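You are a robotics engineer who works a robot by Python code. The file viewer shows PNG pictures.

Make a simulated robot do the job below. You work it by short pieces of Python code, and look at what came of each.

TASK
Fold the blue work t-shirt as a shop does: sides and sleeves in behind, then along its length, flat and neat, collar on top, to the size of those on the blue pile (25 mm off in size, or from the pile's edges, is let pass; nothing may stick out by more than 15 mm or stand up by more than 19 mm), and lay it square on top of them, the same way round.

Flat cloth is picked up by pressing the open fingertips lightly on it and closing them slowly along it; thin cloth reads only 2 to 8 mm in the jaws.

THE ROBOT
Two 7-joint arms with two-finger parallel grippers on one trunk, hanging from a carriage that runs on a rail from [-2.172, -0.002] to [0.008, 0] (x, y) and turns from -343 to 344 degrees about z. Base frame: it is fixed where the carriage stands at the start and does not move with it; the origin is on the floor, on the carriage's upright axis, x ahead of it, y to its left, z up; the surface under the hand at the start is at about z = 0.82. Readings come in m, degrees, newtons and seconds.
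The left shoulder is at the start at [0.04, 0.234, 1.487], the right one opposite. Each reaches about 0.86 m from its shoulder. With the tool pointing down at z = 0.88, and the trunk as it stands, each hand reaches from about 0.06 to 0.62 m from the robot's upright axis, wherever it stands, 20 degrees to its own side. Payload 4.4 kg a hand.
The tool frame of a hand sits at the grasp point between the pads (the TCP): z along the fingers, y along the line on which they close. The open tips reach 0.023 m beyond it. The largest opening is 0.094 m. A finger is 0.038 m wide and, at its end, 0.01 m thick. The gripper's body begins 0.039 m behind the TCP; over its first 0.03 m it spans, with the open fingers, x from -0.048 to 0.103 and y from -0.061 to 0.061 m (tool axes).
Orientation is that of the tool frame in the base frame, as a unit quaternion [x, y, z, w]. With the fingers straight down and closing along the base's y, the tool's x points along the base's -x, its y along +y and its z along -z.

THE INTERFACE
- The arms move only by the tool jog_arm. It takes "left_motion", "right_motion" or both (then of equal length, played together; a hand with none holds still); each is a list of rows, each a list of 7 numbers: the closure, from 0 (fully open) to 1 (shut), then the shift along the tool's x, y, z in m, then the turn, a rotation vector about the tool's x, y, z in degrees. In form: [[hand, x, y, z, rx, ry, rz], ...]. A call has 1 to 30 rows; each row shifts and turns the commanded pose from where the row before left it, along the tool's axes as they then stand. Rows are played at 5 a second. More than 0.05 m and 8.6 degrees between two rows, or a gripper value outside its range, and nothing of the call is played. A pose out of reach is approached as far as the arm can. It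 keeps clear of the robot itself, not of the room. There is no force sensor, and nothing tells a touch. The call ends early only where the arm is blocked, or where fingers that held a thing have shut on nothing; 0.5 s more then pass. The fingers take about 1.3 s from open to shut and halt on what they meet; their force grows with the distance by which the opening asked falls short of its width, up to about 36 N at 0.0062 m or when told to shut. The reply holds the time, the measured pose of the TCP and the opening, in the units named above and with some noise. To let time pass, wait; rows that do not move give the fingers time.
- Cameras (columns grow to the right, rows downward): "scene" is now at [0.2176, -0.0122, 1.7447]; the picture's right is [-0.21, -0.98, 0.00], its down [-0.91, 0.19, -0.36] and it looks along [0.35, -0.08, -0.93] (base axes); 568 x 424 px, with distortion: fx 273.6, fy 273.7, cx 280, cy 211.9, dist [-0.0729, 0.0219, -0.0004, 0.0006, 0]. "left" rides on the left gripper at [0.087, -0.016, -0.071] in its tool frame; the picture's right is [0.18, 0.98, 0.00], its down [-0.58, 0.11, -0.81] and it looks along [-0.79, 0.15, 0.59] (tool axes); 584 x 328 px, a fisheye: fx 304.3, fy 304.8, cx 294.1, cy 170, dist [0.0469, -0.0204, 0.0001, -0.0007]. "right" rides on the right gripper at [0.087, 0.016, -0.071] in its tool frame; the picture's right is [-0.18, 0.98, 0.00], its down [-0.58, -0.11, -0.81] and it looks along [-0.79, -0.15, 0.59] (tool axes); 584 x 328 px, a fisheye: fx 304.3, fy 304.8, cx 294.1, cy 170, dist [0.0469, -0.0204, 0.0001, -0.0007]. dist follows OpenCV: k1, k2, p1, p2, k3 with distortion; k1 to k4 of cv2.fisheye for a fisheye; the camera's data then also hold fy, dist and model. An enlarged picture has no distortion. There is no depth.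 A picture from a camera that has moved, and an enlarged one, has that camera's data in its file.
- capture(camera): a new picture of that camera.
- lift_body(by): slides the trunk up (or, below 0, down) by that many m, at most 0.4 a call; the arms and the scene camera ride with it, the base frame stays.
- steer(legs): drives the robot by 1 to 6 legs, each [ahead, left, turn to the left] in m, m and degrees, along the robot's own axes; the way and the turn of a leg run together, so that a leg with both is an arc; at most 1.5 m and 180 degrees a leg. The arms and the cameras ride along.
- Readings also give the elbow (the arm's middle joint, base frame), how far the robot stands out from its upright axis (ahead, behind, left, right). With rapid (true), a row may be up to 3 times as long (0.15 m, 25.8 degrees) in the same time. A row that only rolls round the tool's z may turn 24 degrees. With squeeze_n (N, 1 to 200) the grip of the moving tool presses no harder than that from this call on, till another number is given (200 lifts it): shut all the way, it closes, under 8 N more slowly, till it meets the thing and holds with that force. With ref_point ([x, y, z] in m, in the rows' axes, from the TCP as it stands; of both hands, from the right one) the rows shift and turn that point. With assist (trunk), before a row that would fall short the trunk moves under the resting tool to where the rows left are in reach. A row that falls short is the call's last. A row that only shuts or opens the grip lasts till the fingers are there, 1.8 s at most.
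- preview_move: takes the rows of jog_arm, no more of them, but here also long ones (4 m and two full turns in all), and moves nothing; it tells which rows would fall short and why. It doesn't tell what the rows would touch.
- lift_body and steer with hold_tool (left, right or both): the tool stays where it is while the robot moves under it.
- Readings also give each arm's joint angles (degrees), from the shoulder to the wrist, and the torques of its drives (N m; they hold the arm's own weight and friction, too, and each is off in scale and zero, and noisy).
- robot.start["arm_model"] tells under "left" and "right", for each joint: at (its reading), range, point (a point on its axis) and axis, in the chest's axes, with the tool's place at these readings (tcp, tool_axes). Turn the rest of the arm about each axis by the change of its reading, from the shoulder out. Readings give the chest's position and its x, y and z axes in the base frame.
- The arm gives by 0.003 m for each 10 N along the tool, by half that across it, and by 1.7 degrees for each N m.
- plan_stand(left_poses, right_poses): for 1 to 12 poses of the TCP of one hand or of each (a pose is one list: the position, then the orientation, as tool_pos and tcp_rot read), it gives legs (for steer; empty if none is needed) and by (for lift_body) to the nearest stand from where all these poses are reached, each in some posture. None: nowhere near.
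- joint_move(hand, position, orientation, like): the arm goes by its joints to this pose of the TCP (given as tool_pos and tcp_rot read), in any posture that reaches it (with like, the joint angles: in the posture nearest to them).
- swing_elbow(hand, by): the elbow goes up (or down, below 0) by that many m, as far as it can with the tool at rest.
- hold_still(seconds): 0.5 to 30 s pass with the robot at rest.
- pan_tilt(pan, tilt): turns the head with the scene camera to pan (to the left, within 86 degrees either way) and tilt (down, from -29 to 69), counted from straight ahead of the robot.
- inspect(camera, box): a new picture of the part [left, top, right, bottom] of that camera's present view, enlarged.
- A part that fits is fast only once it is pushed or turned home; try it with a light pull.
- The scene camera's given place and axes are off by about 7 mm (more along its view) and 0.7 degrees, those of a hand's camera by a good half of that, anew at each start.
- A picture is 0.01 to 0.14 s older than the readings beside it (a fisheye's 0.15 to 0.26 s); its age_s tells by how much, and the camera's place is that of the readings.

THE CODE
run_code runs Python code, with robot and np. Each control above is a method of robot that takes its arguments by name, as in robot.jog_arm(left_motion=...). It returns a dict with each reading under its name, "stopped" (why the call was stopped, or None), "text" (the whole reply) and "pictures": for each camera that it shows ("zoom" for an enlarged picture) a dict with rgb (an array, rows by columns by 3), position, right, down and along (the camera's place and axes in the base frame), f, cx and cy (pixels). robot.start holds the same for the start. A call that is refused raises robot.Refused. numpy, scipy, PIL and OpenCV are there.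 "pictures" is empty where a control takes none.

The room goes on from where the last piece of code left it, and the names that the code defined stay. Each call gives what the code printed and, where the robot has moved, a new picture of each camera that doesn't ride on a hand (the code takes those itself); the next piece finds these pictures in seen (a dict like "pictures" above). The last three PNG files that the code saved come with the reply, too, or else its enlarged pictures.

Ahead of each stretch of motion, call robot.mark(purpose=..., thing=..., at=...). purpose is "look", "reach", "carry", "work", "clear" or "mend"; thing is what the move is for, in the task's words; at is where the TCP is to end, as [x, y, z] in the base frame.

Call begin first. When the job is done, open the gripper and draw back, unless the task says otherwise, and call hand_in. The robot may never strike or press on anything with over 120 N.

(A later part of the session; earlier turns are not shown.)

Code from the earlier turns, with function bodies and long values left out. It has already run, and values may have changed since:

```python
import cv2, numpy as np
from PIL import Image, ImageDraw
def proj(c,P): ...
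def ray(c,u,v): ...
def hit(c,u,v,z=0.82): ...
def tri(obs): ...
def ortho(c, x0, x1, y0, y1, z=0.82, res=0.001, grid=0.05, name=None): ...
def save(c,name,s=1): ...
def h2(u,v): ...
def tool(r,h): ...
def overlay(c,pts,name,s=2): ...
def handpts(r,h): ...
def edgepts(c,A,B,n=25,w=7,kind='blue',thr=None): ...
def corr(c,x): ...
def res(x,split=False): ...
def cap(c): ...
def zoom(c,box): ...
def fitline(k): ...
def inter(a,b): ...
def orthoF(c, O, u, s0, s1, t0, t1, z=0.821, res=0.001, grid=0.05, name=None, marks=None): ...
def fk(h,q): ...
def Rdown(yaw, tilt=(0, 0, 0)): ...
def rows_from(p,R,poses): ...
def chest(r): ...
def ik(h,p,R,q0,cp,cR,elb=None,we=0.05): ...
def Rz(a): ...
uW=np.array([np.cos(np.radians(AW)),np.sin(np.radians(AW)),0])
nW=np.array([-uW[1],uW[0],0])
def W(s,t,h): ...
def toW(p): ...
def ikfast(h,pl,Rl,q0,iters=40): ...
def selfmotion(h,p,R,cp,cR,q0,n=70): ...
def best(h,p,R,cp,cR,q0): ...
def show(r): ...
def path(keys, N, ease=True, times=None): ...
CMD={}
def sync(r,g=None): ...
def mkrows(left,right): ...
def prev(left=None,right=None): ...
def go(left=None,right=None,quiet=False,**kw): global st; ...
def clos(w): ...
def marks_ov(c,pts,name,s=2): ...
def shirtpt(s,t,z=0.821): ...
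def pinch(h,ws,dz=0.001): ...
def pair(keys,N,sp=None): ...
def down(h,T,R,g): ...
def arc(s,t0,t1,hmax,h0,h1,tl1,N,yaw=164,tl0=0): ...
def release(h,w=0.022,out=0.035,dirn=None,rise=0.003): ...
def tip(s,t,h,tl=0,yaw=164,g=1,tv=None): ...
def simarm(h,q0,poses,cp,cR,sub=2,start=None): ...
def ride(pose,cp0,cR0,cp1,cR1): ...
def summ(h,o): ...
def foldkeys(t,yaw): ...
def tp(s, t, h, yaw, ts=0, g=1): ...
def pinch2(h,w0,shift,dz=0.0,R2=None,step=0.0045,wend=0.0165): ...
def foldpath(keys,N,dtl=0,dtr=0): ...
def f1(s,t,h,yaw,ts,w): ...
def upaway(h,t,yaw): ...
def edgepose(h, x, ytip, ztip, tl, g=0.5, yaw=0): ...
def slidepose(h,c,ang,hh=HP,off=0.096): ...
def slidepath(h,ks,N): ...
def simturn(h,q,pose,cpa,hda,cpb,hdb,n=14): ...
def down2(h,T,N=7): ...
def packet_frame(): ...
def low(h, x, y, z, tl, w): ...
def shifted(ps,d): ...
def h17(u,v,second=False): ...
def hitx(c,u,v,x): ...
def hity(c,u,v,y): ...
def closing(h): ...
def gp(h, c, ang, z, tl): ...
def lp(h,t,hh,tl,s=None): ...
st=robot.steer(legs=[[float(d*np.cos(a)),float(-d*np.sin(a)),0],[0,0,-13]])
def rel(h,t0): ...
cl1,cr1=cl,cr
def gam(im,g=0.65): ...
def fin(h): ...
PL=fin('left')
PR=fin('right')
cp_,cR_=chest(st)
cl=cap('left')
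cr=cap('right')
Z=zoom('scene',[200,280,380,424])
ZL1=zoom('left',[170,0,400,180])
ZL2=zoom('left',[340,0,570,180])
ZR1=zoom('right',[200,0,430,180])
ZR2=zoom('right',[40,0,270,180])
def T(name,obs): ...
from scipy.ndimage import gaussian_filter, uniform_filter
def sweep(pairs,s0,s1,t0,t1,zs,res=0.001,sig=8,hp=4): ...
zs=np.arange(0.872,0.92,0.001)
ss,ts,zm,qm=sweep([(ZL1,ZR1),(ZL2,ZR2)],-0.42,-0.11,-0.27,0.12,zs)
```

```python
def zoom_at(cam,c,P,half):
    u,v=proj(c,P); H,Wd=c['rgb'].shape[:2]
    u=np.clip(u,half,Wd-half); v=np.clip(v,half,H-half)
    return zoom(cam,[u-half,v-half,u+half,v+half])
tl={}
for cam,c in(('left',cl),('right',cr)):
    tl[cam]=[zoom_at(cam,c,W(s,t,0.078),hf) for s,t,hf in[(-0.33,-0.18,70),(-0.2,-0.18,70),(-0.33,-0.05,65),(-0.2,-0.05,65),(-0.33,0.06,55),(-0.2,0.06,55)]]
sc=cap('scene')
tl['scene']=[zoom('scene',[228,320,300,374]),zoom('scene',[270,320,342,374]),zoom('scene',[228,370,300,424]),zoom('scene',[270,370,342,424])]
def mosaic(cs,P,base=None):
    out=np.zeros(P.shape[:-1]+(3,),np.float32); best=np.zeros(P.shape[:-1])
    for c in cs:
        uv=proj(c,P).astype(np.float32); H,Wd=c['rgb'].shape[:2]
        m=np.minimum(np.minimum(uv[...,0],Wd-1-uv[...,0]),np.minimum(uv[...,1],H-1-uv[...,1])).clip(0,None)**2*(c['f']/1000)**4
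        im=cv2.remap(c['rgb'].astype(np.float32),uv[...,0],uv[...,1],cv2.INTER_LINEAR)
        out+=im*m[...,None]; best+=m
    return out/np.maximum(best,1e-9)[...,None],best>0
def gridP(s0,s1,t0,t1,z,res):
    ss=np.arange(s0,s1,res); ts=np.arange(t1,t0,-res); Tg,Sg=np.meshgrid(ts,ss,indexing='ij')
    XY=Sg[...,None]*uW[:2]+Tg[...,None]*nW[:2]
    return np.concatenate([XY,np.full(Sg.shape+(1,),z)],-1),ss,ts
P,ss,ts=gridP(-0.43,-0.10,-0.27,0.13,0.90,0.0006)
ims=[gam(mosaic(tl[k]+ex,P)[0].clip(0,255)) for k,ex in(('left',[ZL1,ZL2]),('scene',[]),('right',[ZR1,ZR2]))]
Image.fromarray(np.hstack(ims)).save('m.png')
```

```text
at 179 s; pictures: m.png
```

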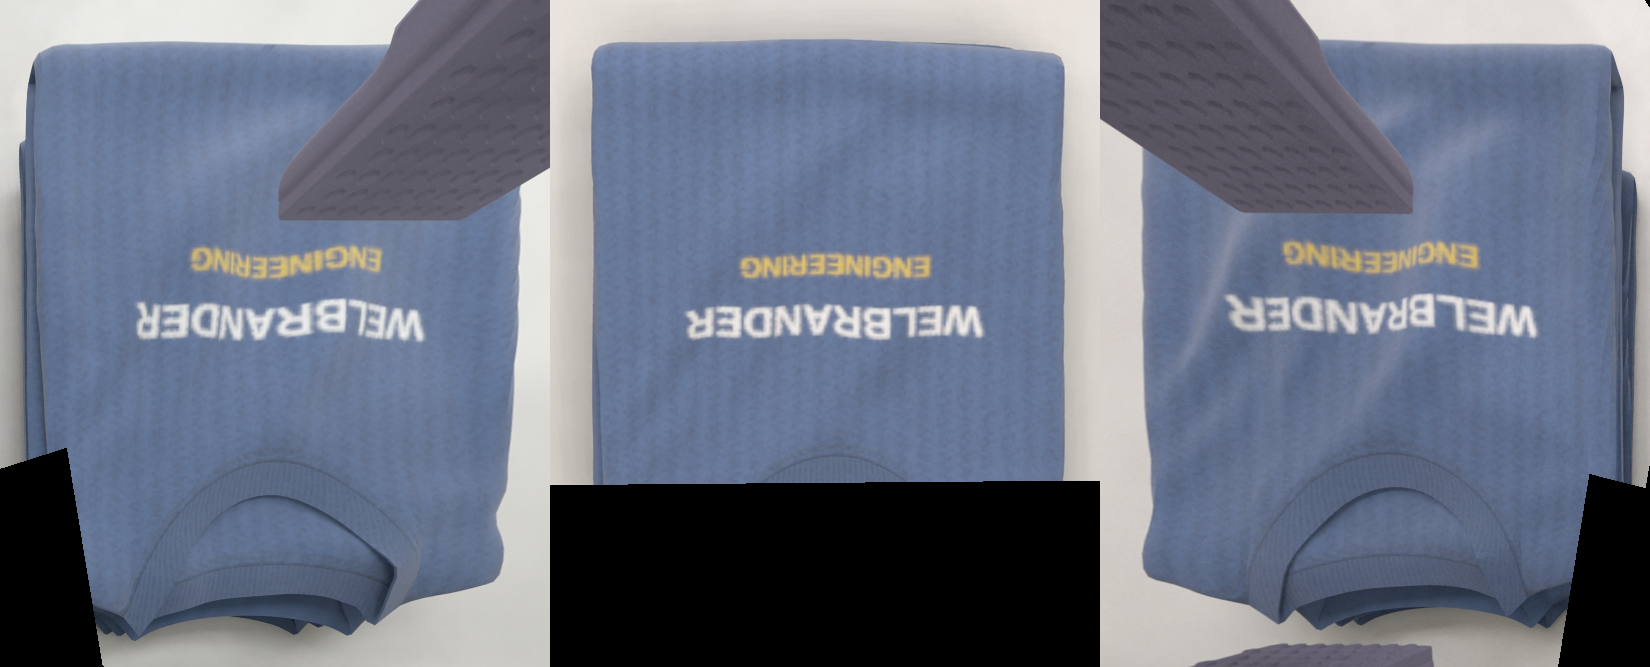

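```python
def feat(im,ok,s1=1.0,s2=5):
    g=np.log(im.mean(-1)+5); g=np.where(ok,g,np.median(g[ok])); f=gaussian_filter(g,s1)-gaussian_filter(g,s2)
    f=np.clip(f,-0.05,0.05); return f*ok
def dense(A,B,zs,dts,res=0.0008,sig=10,box=(-0.42,-0.11,-0.27,0.12)):
    S=[]
    for z in zs:
        P,ss,ts=gridP(*box,z,res)
        a,oa=mosaic(A,P); fa=feat(a,oa); b,ob=mosaic(B,P); fb=feat(b,ob); row=[]
        va=gaussian_filter(fa*fa,sig); vb=gaussian_filter(fb*fb,sig)
        for d in dts:
            row.append((gaussian_filter(fa*np.roll(fb,d,0),sig)/np.sqrt(va*np.roll(vb,d,0)+1e-12))[::5,::5])
        S.append(row)
    return np.array(S),ss[::5],ts[::5]
zs=np.arange(0.878,0.918,0.00075); dts=list(range(-1,9))
S,s5,t5=dense(tl['left']+[ZL1,ZL2],tl['right']+[ZR1,ZR2],zs,dts)
F=S.reshape(-1,*S.shape[2:]); k=F.argmax(0); q=F.max(0); iz,idt=np.unravel_index(k,S.shape[:2])
print('      ',' '.join('%3d'%round(-s5[j]*100) for j in range(3,len(s5),4)))
for i in range(0,len(t5),4):
    print('%6.3f'%t5[i],' '.join(('%3d'%round((zs[iz[i,j]]-0.872)*1000) if q[i,j]>0.4 else '  .') for j in range(3,len(s5),4)),' | ',''.join(('%d'%idt[i,j] if q[i,j]>0.4 else '.') for j in range(3,len(s5),4)))
```

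```text
41  39  38  36  34  33  31  30  28  26  25  23  22  20  18  17  15  14  12
 0.120  19  33  14  19   .   .   .  22  22  21  21  18  18  20  17   .   .  11  11  |  7381...33222222..22
 0.104   .   .   .   .   .   .   .  22  29  29  35  32  24  23   .   .   .   .   .  |  .......3333222.....
 0.088   .   .   .   .   .   .   .  32  37  44  46  38  33   .   .   .   .   .   .  |  .......444422......
 0.072   .   .   .   .   .   .   .   .  44  44  46  46   .   .   .   .   .   .   .  |  ........5443.......
 0.056   .   .   .   .   .   .   .   .   .  20  41   .   .   .   .   .   .   .   .  |  .........90........
 0.040   .   .   .   .   .   .   .   .   .   .   .   .   .   .   .   .   .   .   .  |  ...................
 0.024  20   .   .   .   .   .   .   .   .   .   .   .   .   .   .   .   .   .   .  |  4..................
 0.008  20  40   .   .   .   .   .   .   .   .   .   .   .   .   .   .   .   .   .  |  50.................
-0.008  20   .  26  34   .   .   .  17  17  23  41   9  20   .   .   .  11  14  13  |  0.60...135693...987
-0.024  20  32  26  42  14  32  31  30  24  23  26  32  32  29  26  26   .  34  33  |  0670465555544343.30
-0.040  20   .  26  34  32  30  30  30  23  23  26  32  32  29  25  25   .  34  34  |  4.76666655545444.38
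-0.056  20   8  46  31  31  27  28  43  23  23  43  32  30  24  23  23   .  34  22  |  3195666965054444.34
-0.072  33  33   .  31  29  26  27   7  23  23  13  32  29  24  23  23   .   .  21  |  99.8776565855444..4
-0.088  33  32  30   8  25  25  41  23  23  23  31  43  32  23  23  23   7   8  20  |  9985776666676554509
-0.104   .  32  31   7  24  25   6  23  23   9  20   .  23  23  23  23   7   8  20  |  .1807707616.5555651
-0.120   .  40  28  26  23  15  23  23   8   9   .  24  23  23  24  24   8   8  20  |  .588787707.66655559
-0.136  17   .  27  26  23  23  23  25  26  26  24  23  24  24  24  24  25  38  19  |  0.88888777776655504
-0.152   .   .  27  24  23  24  25  25  25  23  23  23  24  25  25  25  26  36  18  |  ..89888777777666599
-0.168   .   .   8  23  24  24  24  23  20  17  20  21  39  26  27  28  29   .   .  |  ..199991678907656..
-0.184   .   .  26  24  24  24  40  23  15  14  17  22  23   .  29  28  29   .   .  |  ..99997198799.666..
-0.200   .   .   9  26  24  24  23  17  16  17  18  21  23  35   .  28  29   .   .  |  ..299909988888.76..
-0.216   .   .   .   .   7   .  24  17  17  17  18  20  12   .   .   .   8   .   .  |  ....9.6988887...4..
-0.232   .   .   .   6   7   .  14  14  11   6   6  12  11   8   .   .   .   .   .  |  ...99.98999886.....
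-0.248   .   .   .   .  46  20   .   9   .  40  10   8   6   .   8   .   .   .   .  |  ....07.9.6011.1....
-0.264   .   .  40  29  29  34  23   6   8   .   .   9   9  20   6   .   .  15  14  |  ..1799999..0000..00
at 179 s; pictures: none, as the robot has not moved
```

```python
zs=np.arange(0.885,0.935,0.001); dts=list(range(-6,7))
def report(S,s5,t5,zs,dts,thr=0.4,step=3):
    F=S.reshape(-1,*S.shape[2:]); k=F.argmax(0); q=F.max(0); iz,idt=np.unravel_index(k,S.shape[:2])
    print('      ',' '.join('%3d'%round(-s5[j]*100) for j in range(3,len(s5),4)))
    for i in range(0,len(t5),step):
        print('%6.3f'%t5[i],' '.join(('%3d'%round((zs[iz[i,j]]-0.872)*1000) if q[i,j]>thr else '  .') for j in range(3,len(s5),4)),' | ',' '.join(('%2d'%dts[idt[i,j]] if q[i,j]>thr else ' .') for j in range(3,len(s5),4)))
box=(-0.42,-0.11,-0.08,0.125)
SL,s5,t5=dense(tl['left']+[ZL1,ZL2],tl['scene'],zs,dts,box=box); report(SL,s5,t5,zs,dts)
SR,s5,t5=dense(tl['right']+[ZR1,ZR2],tl['scene'],zs,dts,box=box); report(SR,s5,t5,zs,dts)
Image.fromarray(np.hstack([gam(tl['left'][4]['rgb']),gam(tl['right'][5]['rgb'])])).save('q.png')
```

```text
41  39  38  36  34  33  31  30  28  26  25  23  22  20  18  17  15  14  12
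 0.125  23  23  23  24  24  24  24  23  22  22  22  22  22  22   .   .   .   .   .  |  -6 -6 -6 -6 -6 -6 -6 -6 -6 -6 -5 -6 -6 -6  .  .  .  .  .
 0.113  26  25  26  25  26  26  25  26  27  25  26  25  24  22   .   .   .   .   .  |  -2 -3 -2 -4 -3 -3 -4 -1  2 -1  1 -1 -3 -6  .  .  .  .  .
 0.101  32  31  30  31  32  31  30  29  29  28  29  29  30   .   .   .   .   .   .  |   6  6  4  5  6  5  4  4  5  4  6  5  6  .  .  .  .  .  .
 0.089   .  31  30  30  32  31  27  26  29  29  29  29  30   .   .   .   .   .   .  |   .  6  5  4  6  5 -1 -2  6  6  6  6  6  .  .  .  .  .  .
 0.077   .   .  24  23  22  23  24  24  23  24  26  27   .   .   .   .   .   .   .  |   .  .  6 -1  6  4  4 -6 -6 -6 -6 -6  .  .  .  .  .  .  .
 0.065   .   .  24  24  23  22  24  24  23  24  26   .   .   .   .   .   .   .   .  |   .  .  3  3  4 -4 -6 -6 -6 -6 -6  .  .  .  .  .  .  .  .
 0.053  45   .  23  23  22  24  24  24  25  27   .   .   .   .   .   .   .   .   .  |   6  .  2  4  6 -6 -6 -6 -6 -6  .  .  .  .  .  .  .  .  .
 0.041  45   .  51  21  22  24  25  42  28  28   .   .   .   .   .   .   .   .   .  |   6  . -6 -2  6 -6 -6  3 -6 -6  .  .  .  .  .  .  .  .  .
 0.029  44   .  21  23  23  44  60  30  29   .   .   .   .   .   .   .   .   .   .  |   6  .  4 -6 -6 -2  5 -6 -6  .  .  .  .  .  .  .  .  .  .
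 0.017  43   .  23  23  24  63  30  30  13  23   .   .   .   .   .   .   .   .   .  |   6  . -6 -6 -6  2 -6 -6  5 -6  .  .  .  .  .  .  .  .  .
 0.005  45   .  22  23  24  30  31  30   .  22   .   .   .   .   .   .   .  33  32  |  -6  .  0 -6 -6 -6 -6 -6  . -6  .  .  .  .  .  .  . -3 -1
-0.007   .   .  23  23  25  30  30  29  25  22  45  46  51   .   .   .   .  32  31  |   .  . -6 -6  6 -6 -6 -5 -3 -5 -6 -6  1  .  .  .  .  2 -6
-0.019  43   .  23  23  29  30  29  28  23  22  55  32  31  29  27  26  13  32  31  |   6  . -6 -6 -6 -6 -6 -5 -4 -4  6 -3 -4 -5 -3 -4  5  4  2
-0.031  43   .  23  23  29  28  28  28  23  22  25  32  31  29  25  25  45  32  30  |   6  . -6 -6 -6 -5 -5 -4 -4 -4 -4 -3 -3 -4 -3 -3 -4  3 -6
-0.043  45   .  23  24  28  26  26  25  22  22  26  32  30  25  23  23  45  31  30  |   6  . -6 -6 -6 -4 -5 -5 -4 -3 -3 -3 -4 -4 -3 -3  4 -4  3
-0.055   .  50  24  27  27  25  26  25  21  22  40  31  29  24  23  23  45  31  30  |   . -6 -6 -6 -4 -4 -4 -4 -4 -3  6 -3 -5 -4 -2 -2  0 -3  3
-0.067  52  51  24  27  25  24  25  24  21  22  28  31  28  24  23  23  44  30  30  |   3  3 -6 -4 -3 -4 -3 -3 -3 -3 -1 -3  0 -3 -2 -1 -3 -2  0
-0.079  54  54  25  26  26  25  26  23  21  22  27  31  27  24  22  22  24  30  30  |  -2 -2 -4 -2 -2 -2 -2 -2 -2 -2 -2 -2 -2 -2 -2 -2 -2 -2 -2
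        41  39  38  36  34  33  31  30  28  26  25  23  22  20  18  17  15  14  12
 0.125   .   .   .   .   .   .   .  24  23  23  22  22  23  23  24  24  26  27  28  |   .  .  .  .  .  .  . -6 -6 -6 -6 -6 -6 -6 -6 -6 -6 -6 -6
 0.113   .   .   .   .   .   .   .  24  26  28  27  27  26  27  28  28  30  28  28  |   .  .  .  .  .  .  . -6 -2  2  1  1 -1  0  1  0  0 -5 -6
 0.101   .   .   .   .   .   .   .  25  31  30  30  30  30  31  31  32  34  31  28  |   .  .  .  .  .  .  . -4  6  5  6  6  5  6  6  6  6 -1 -6
 0.089   .   .   .   .   .   .   .   .  31  29  30  30  31  31  31  32  34  36  15  |   .  .  .  .  .  .  .  .  6  4  6  6  6  6  6  6  6  6 -6
 0.077   .   .   .   .   .   .   .   .   .  26  28  28  31  32  33  34  35  14  14  |   .  .  .  .  .  .  .  .  . -6 -6 -6 -6 -6  6  6  6 -6 -6
 0.065   .   .   .   .   .   .   .   .   .  41  28  27  27  28  29  32  35  14  14  |   .  .  .  .  .  .  .  .  . -6 -6 -6 -6 -6 -6 -6 -6 -3 -6
 0.053   .   .   .   .   .   .   .   .   .   .  28  27  27  29  29  29  32  14  15  |   .  .  .  .  .  .  .  .  .  . -6 -5 -5 -5 -6 -6 -3 -1  4
 0.041  27   .   .   .   .   .   .   .   .   .   .  27  13  31  30  29  32  15  16  |   6  .  .  .  .  .  .  .  .  .  . -6  2 -6 -5 -5 -3  4  6
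 0.029  27   .   .   .   .   .   .   .   .   .   .  15  13  32  31  29  30  37   .  |   6  .  .  .  .  .  .  .  .  .  . -2  2 -6 -5 -5 -4 -4  .
 0.017  28  29  44   .   .   .   .   .   .   .   .  15  32  33  31  29  30  37   .  |  -3  0  0  .  .  .  .  .  .  .  .  6 -6 -5 -5 -5 -4 -4  .
 0.005  28  28  44   .   .   .   .   .   .   .   .  32  33  32  30  29  30  37   .  |   6 -1  0  .  .  .  .  .  .  .  . -5 -5 -5 -5 -4 -4 -4  .
-0.007  28  28  28  39   .   .  33  50  49  24  49  32  33  31  29  28  30  37   .  |  -6 -6 -6 -1  .  . -6 -6 -6 -6 -6 -6 -5 -5 -5 -5 -4 -3  .
-0.019  28  29  28  38   .  33  33  31  25  24  59  33  33  30  28  27  30  36  41  |   6  0 -6  6  . -6 -6 -6 -6 -6  6 -5 -4 -6 -4 -4 -3 -4  0
-0.031  28  28  29  39  34  32  32  31  24  24  59  33  33  30  27  26  30  37  39  |  -2  6 -6 -3 -6 -6 -6 -5 -6 -6  6 -5 -4 -5 -4 -4 -2 -2  0
-0.043  28  28  29   .  34  30  30  29  24  24  36  33  33  28  25  25  50  37  42  |   6  6 -6  . -6 -5 -6 -6 -6 -5  6 -5 -4 -4 -4 -4 -4 -2  4
-0.055  28  28   .  31  31  28  29  28  24  24  38  33  31  25  24  24  28  37  44  |   6  6  . -6 -5 -6 -6 -6 -5 -5  6 -5 -5 -6 -4 -4 -4 -1  1
-0.067  28  28   .  33  30  28  29  27  24  24  31  33  30  25  24  24  27   .  44  |   6  6  . -6 -5 -5 -5 -6 -5 -5 -4 -5 -3 -5 -4 -4 -3  .  2
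-0.079  27  27  56  19  30  29  29  26  24  25  32  34  30  27  25  24  27  35  44  |  -2 -2 -2 -2 -3 -4 -4 -4 -4 -4 -2 -3 -2 -2 -2 -3 -2 -2 -2
at 179 s; pictures: q.png
```

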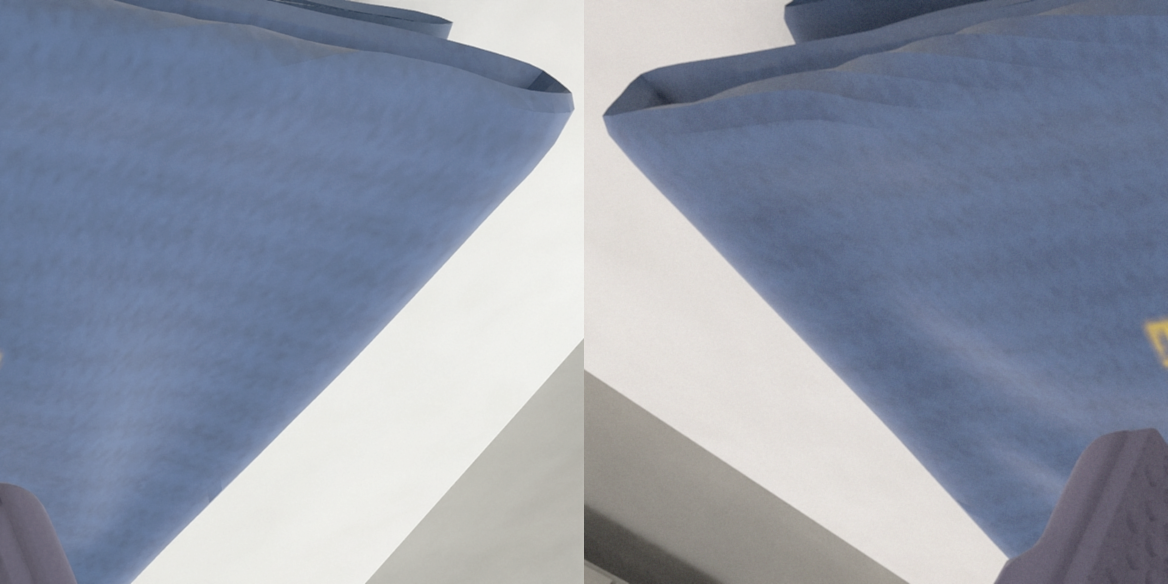

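```python
EL=zoom('left',[120,0,420,40]); ER=zoom('right',[170,0,470,40])
print(EL['rgb'].shape)
Image.fromarray(np.hstack([gam(EL['rgb']),gam(ER['rgb'])])).resize((1752,876),Image.BICUBIC).save('q.png')
pile=[[(0.102,0.400),(0.102,0.126),(-0.222,0.126),(-0.253,0.187),(-0.239,0.263),(-0.253,0.333),(-0.222,0.400),(0.102,0.400)]]
def o2(cs,z):
    P,ss,ts=gridP(-0.44,-0.09,-0.28,0.13,z,0.0006); im=Image.fromarray(gam(mosaic(cs,P)[0].clip(0,255))); d=ImageDraw.Draw(im)
    d.line([((-b+0.44)/0.0006,(0.13-a)/0.0006) for a,b in pile[0]],fill=(255,0,0)); return np.array(im)
Image.fromarray(np.hstack([o2(tl['left']+[ZL1,ZL2,EL],0.89),o2(tl['scene'],0.895),o2(tl['right']+[ZR1,ZR2,ER],0.89)])).save('m.png')
```

```text
(584, 584, 3)
at 179 s; pictures: q.png, m.png
```

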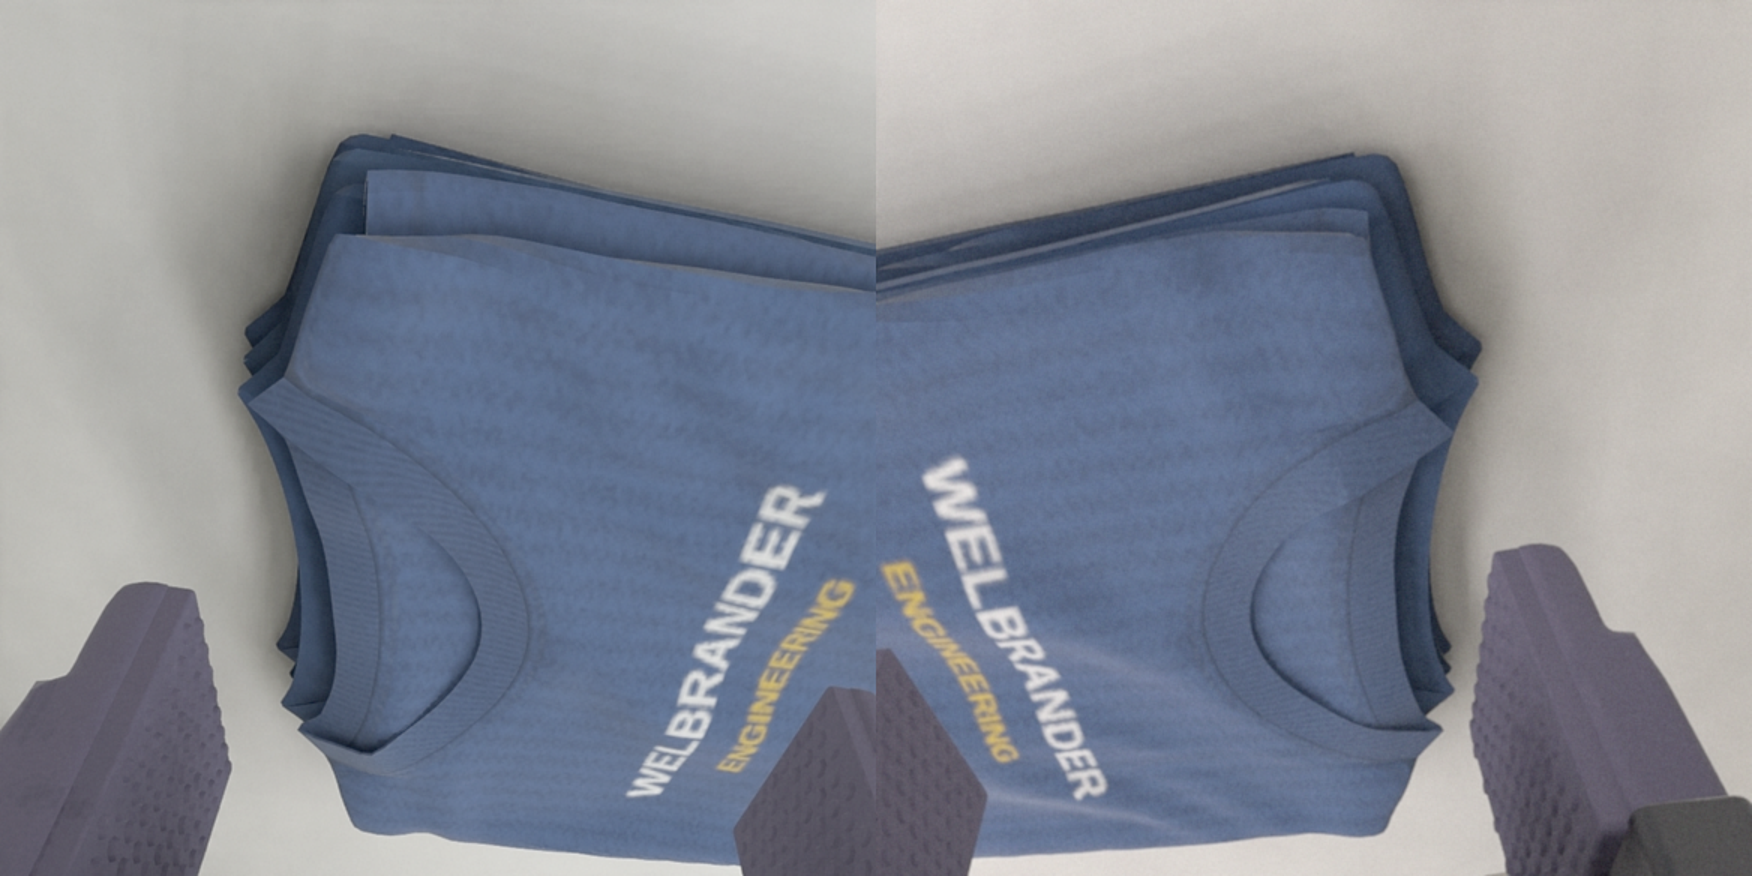

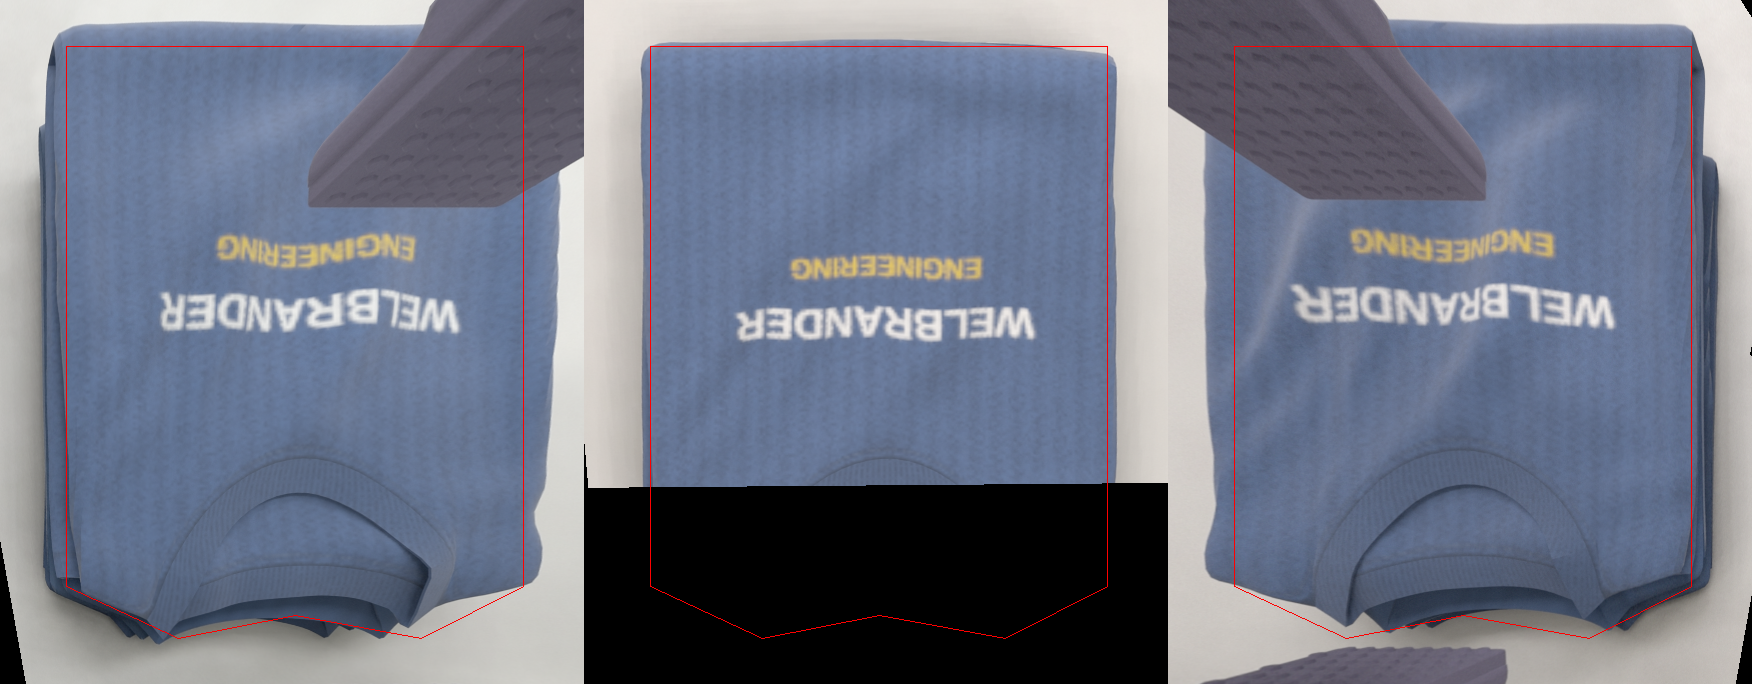

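```python
T('shoulder L',[(EL,336/1.5,236/1.5),(ER,504/1.5,833/1.5)])
T('shoulder R',[(ER,492/1.5,238/1.5),(EL,360/1.5,831/1.5)])
T('neck L',[(EL,249/1.5,403/1.5),(ER,566/1.5,729/1.5)])
T('neck R',[(EL,299/1.5,729/1.5),(ER,577/1.5,431/1.5)])
T('pile neck L',[(EL,239/1.5,388/1.5),(ER,578/1.5,689/1.5)])
T('pile neck R',[(EL,283/1.5,703/1.5),(ER,602/1.5,381/1.5)])
A=zoom_at('right',cr,W(-0.39,-0.2,0.08),35); B=zoom_at('left',cl,W(-0.135,-0.2,0.08),35)
Image.fromarray(np.hstack([gam(A['rgb']),gam(B['rgb'])])).save('q.png')
# low views taken during the withdrawal, with the candidate corner heights drawn in
def dots(c,pts,box,sc=5):
    im=Image.fromarray(gam(c['rgb'])).crop(box).resize(((box[2]-box[0])*sc,(box[3]-box[1])*sc),Image.BICUBIC); d=ImageDraw.Draw(im)
    for p,l in pts:
        u,v=proj(c,p); u=(u+0.5-box[0])*sc; v=(v+0.5-box[1])*sc; d.ellipse([u-2,v-2,u+2,v+2],fill=(255,0,0)); d.text((u+4,v-4),l,fill=(255,255,0))
    return np.array(im)
pl=[(W(-0.392,-0.218,z-0.819),'%.3f'%z) for z in(0.88,0.89,0.90,0.91)]; pr=[(W(-0.131,-0.215,z-0.819),'%.3f'%z) for z in(0.88,0.89,0.90,0.91)]
Image.fromarray(np.hstack([dots(cl1,pl+pr,(160,0,320,240),4),dots(cr1,pl+pr,(260,0,420,240),4)])).save('m.png')
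```

```text
shoulder L       s -0.3949 t -0.2183 z 0.9059 [array([12.5,  2.7]), array([5.8, 0.1])]
shoulder R       s -0.1303 t -0.2145 z 0.8997 [array([ 1.8, -0.4]), array([1., 0.])]
neck L           s -0.3399 t -0.2501 z 0.8837 [array([8.4, 0.9]), array([5.3, 0.3])]
neck R           s -0.1922 t -0.2439 z 0.8860 [array([ 3., -0.]), array([ 4.2, -0.3])]
pile neck L      s -0.3343 t -0.2577 z 0.8612 [array([7.2, 0.7]), array([4.7, 0.2])]
pile neck R      s -0.1872 t -0.2545 z 0.8633 [array([ 2.9, -0.1]), array([ 4.1, -0.3])]
at 179 s; pictures: q.png, m.png
```

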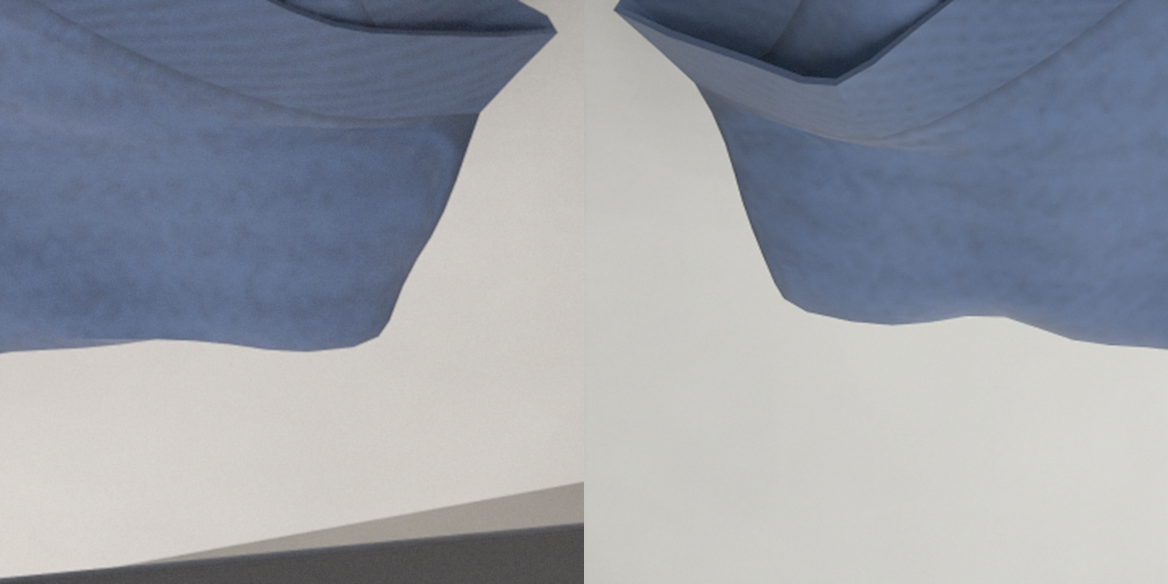

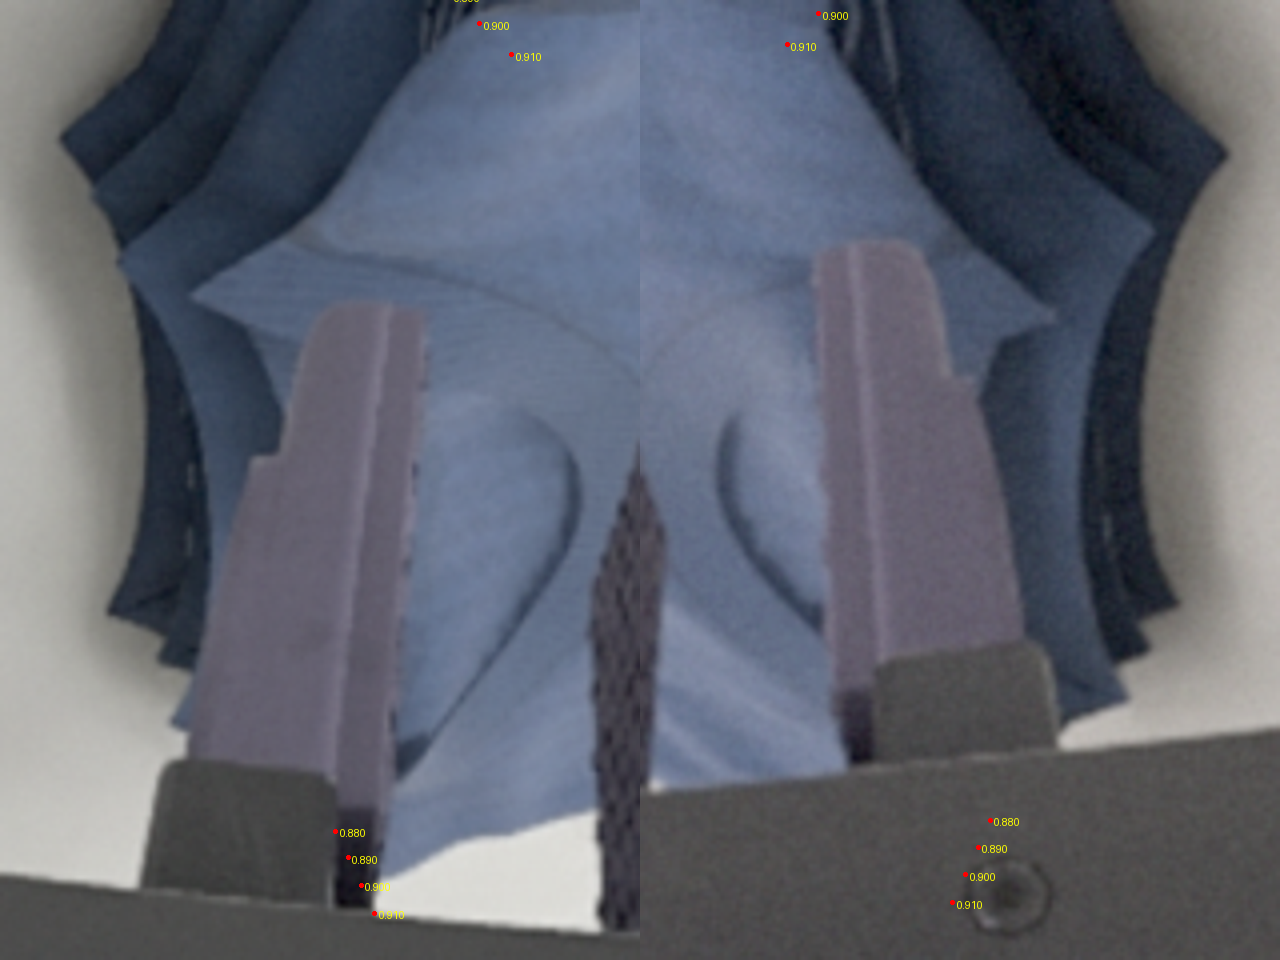

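```python
C=zoom_at('right',cr,W(-0.2,-0.2,0.08),30)
im=C['rgb'].astype(float); im=np.clip((im-np.percentile(im,1))/(np.percentile(im,99)-np.percentile(im,1)),0,1)
g=C['rgb'].astype(float).mean(-1); g=gaussian_filter(g,1.2); g=np.clip((g-np.percentile(g,8))/(np.percentile(g,85)-np.percentile(g,8)),0,1)
I=Image.fromarray((np.dstack([g]*3)*255).astype(np.uint8)).resize((1168,1168),Image.BICUBIC); d=ImageDraw.Draw(I)
for z in(0.89,0.895,0.90,0.905,0.91,0.915,0.92):
    p=hit(B,251,82,z); u,v=proj(C,p+nW*0.003)*2; d.ellipse([u-3,v-3,u+3,v+3],fill=(255,0,0)); d.text((u+6,v-5),'%.3f'%z,fill=(255,255,0))
I.save('q.png')
```

```text
at 179 s; pictures: q.png
```

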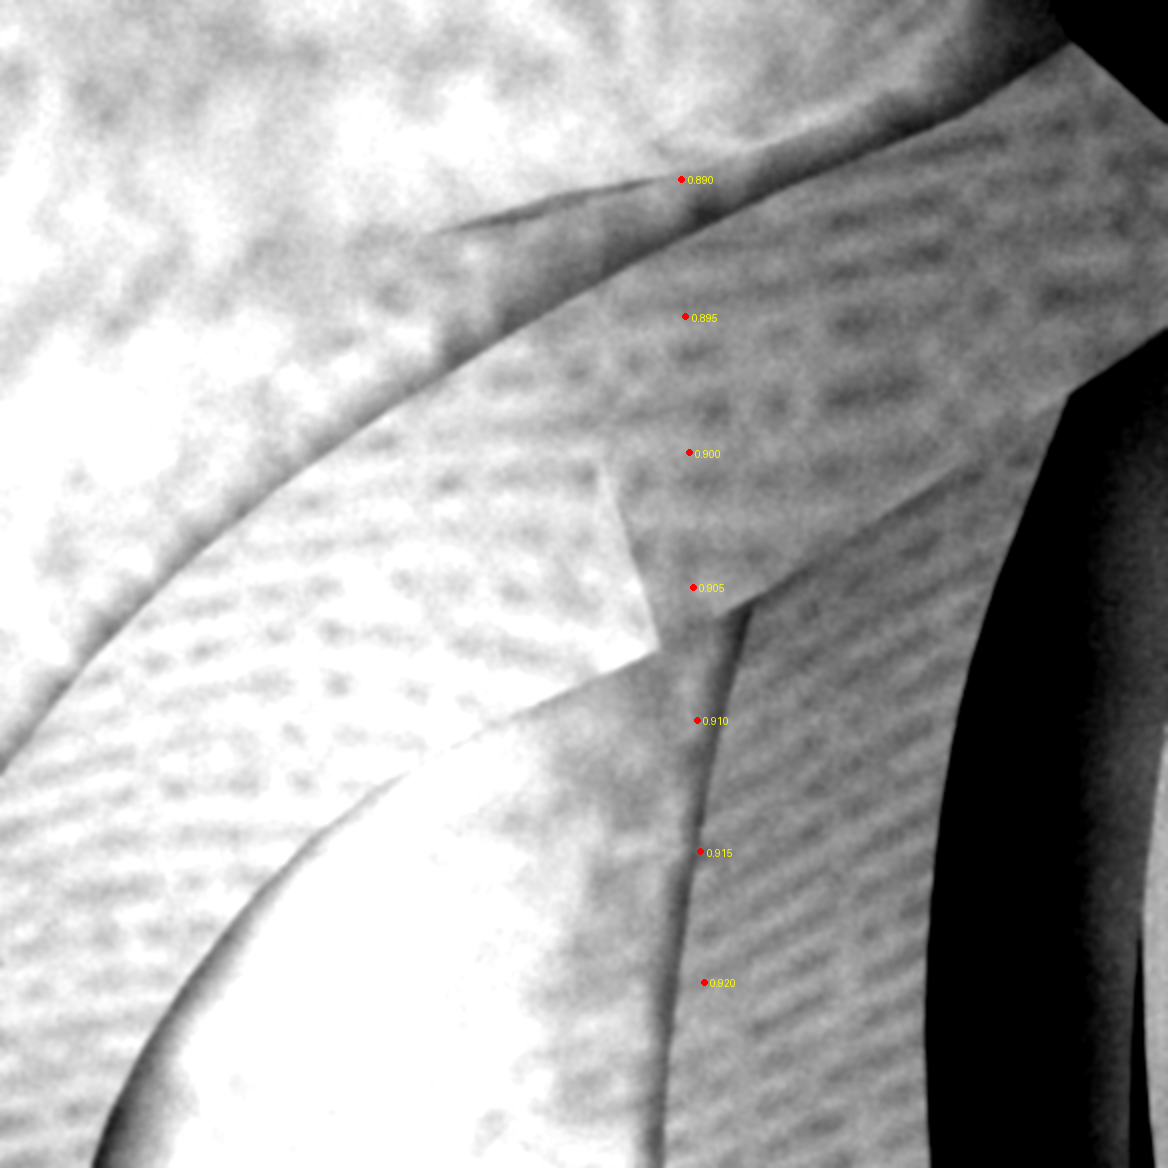

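Request:
hand_in()

```text
Handed in.
```

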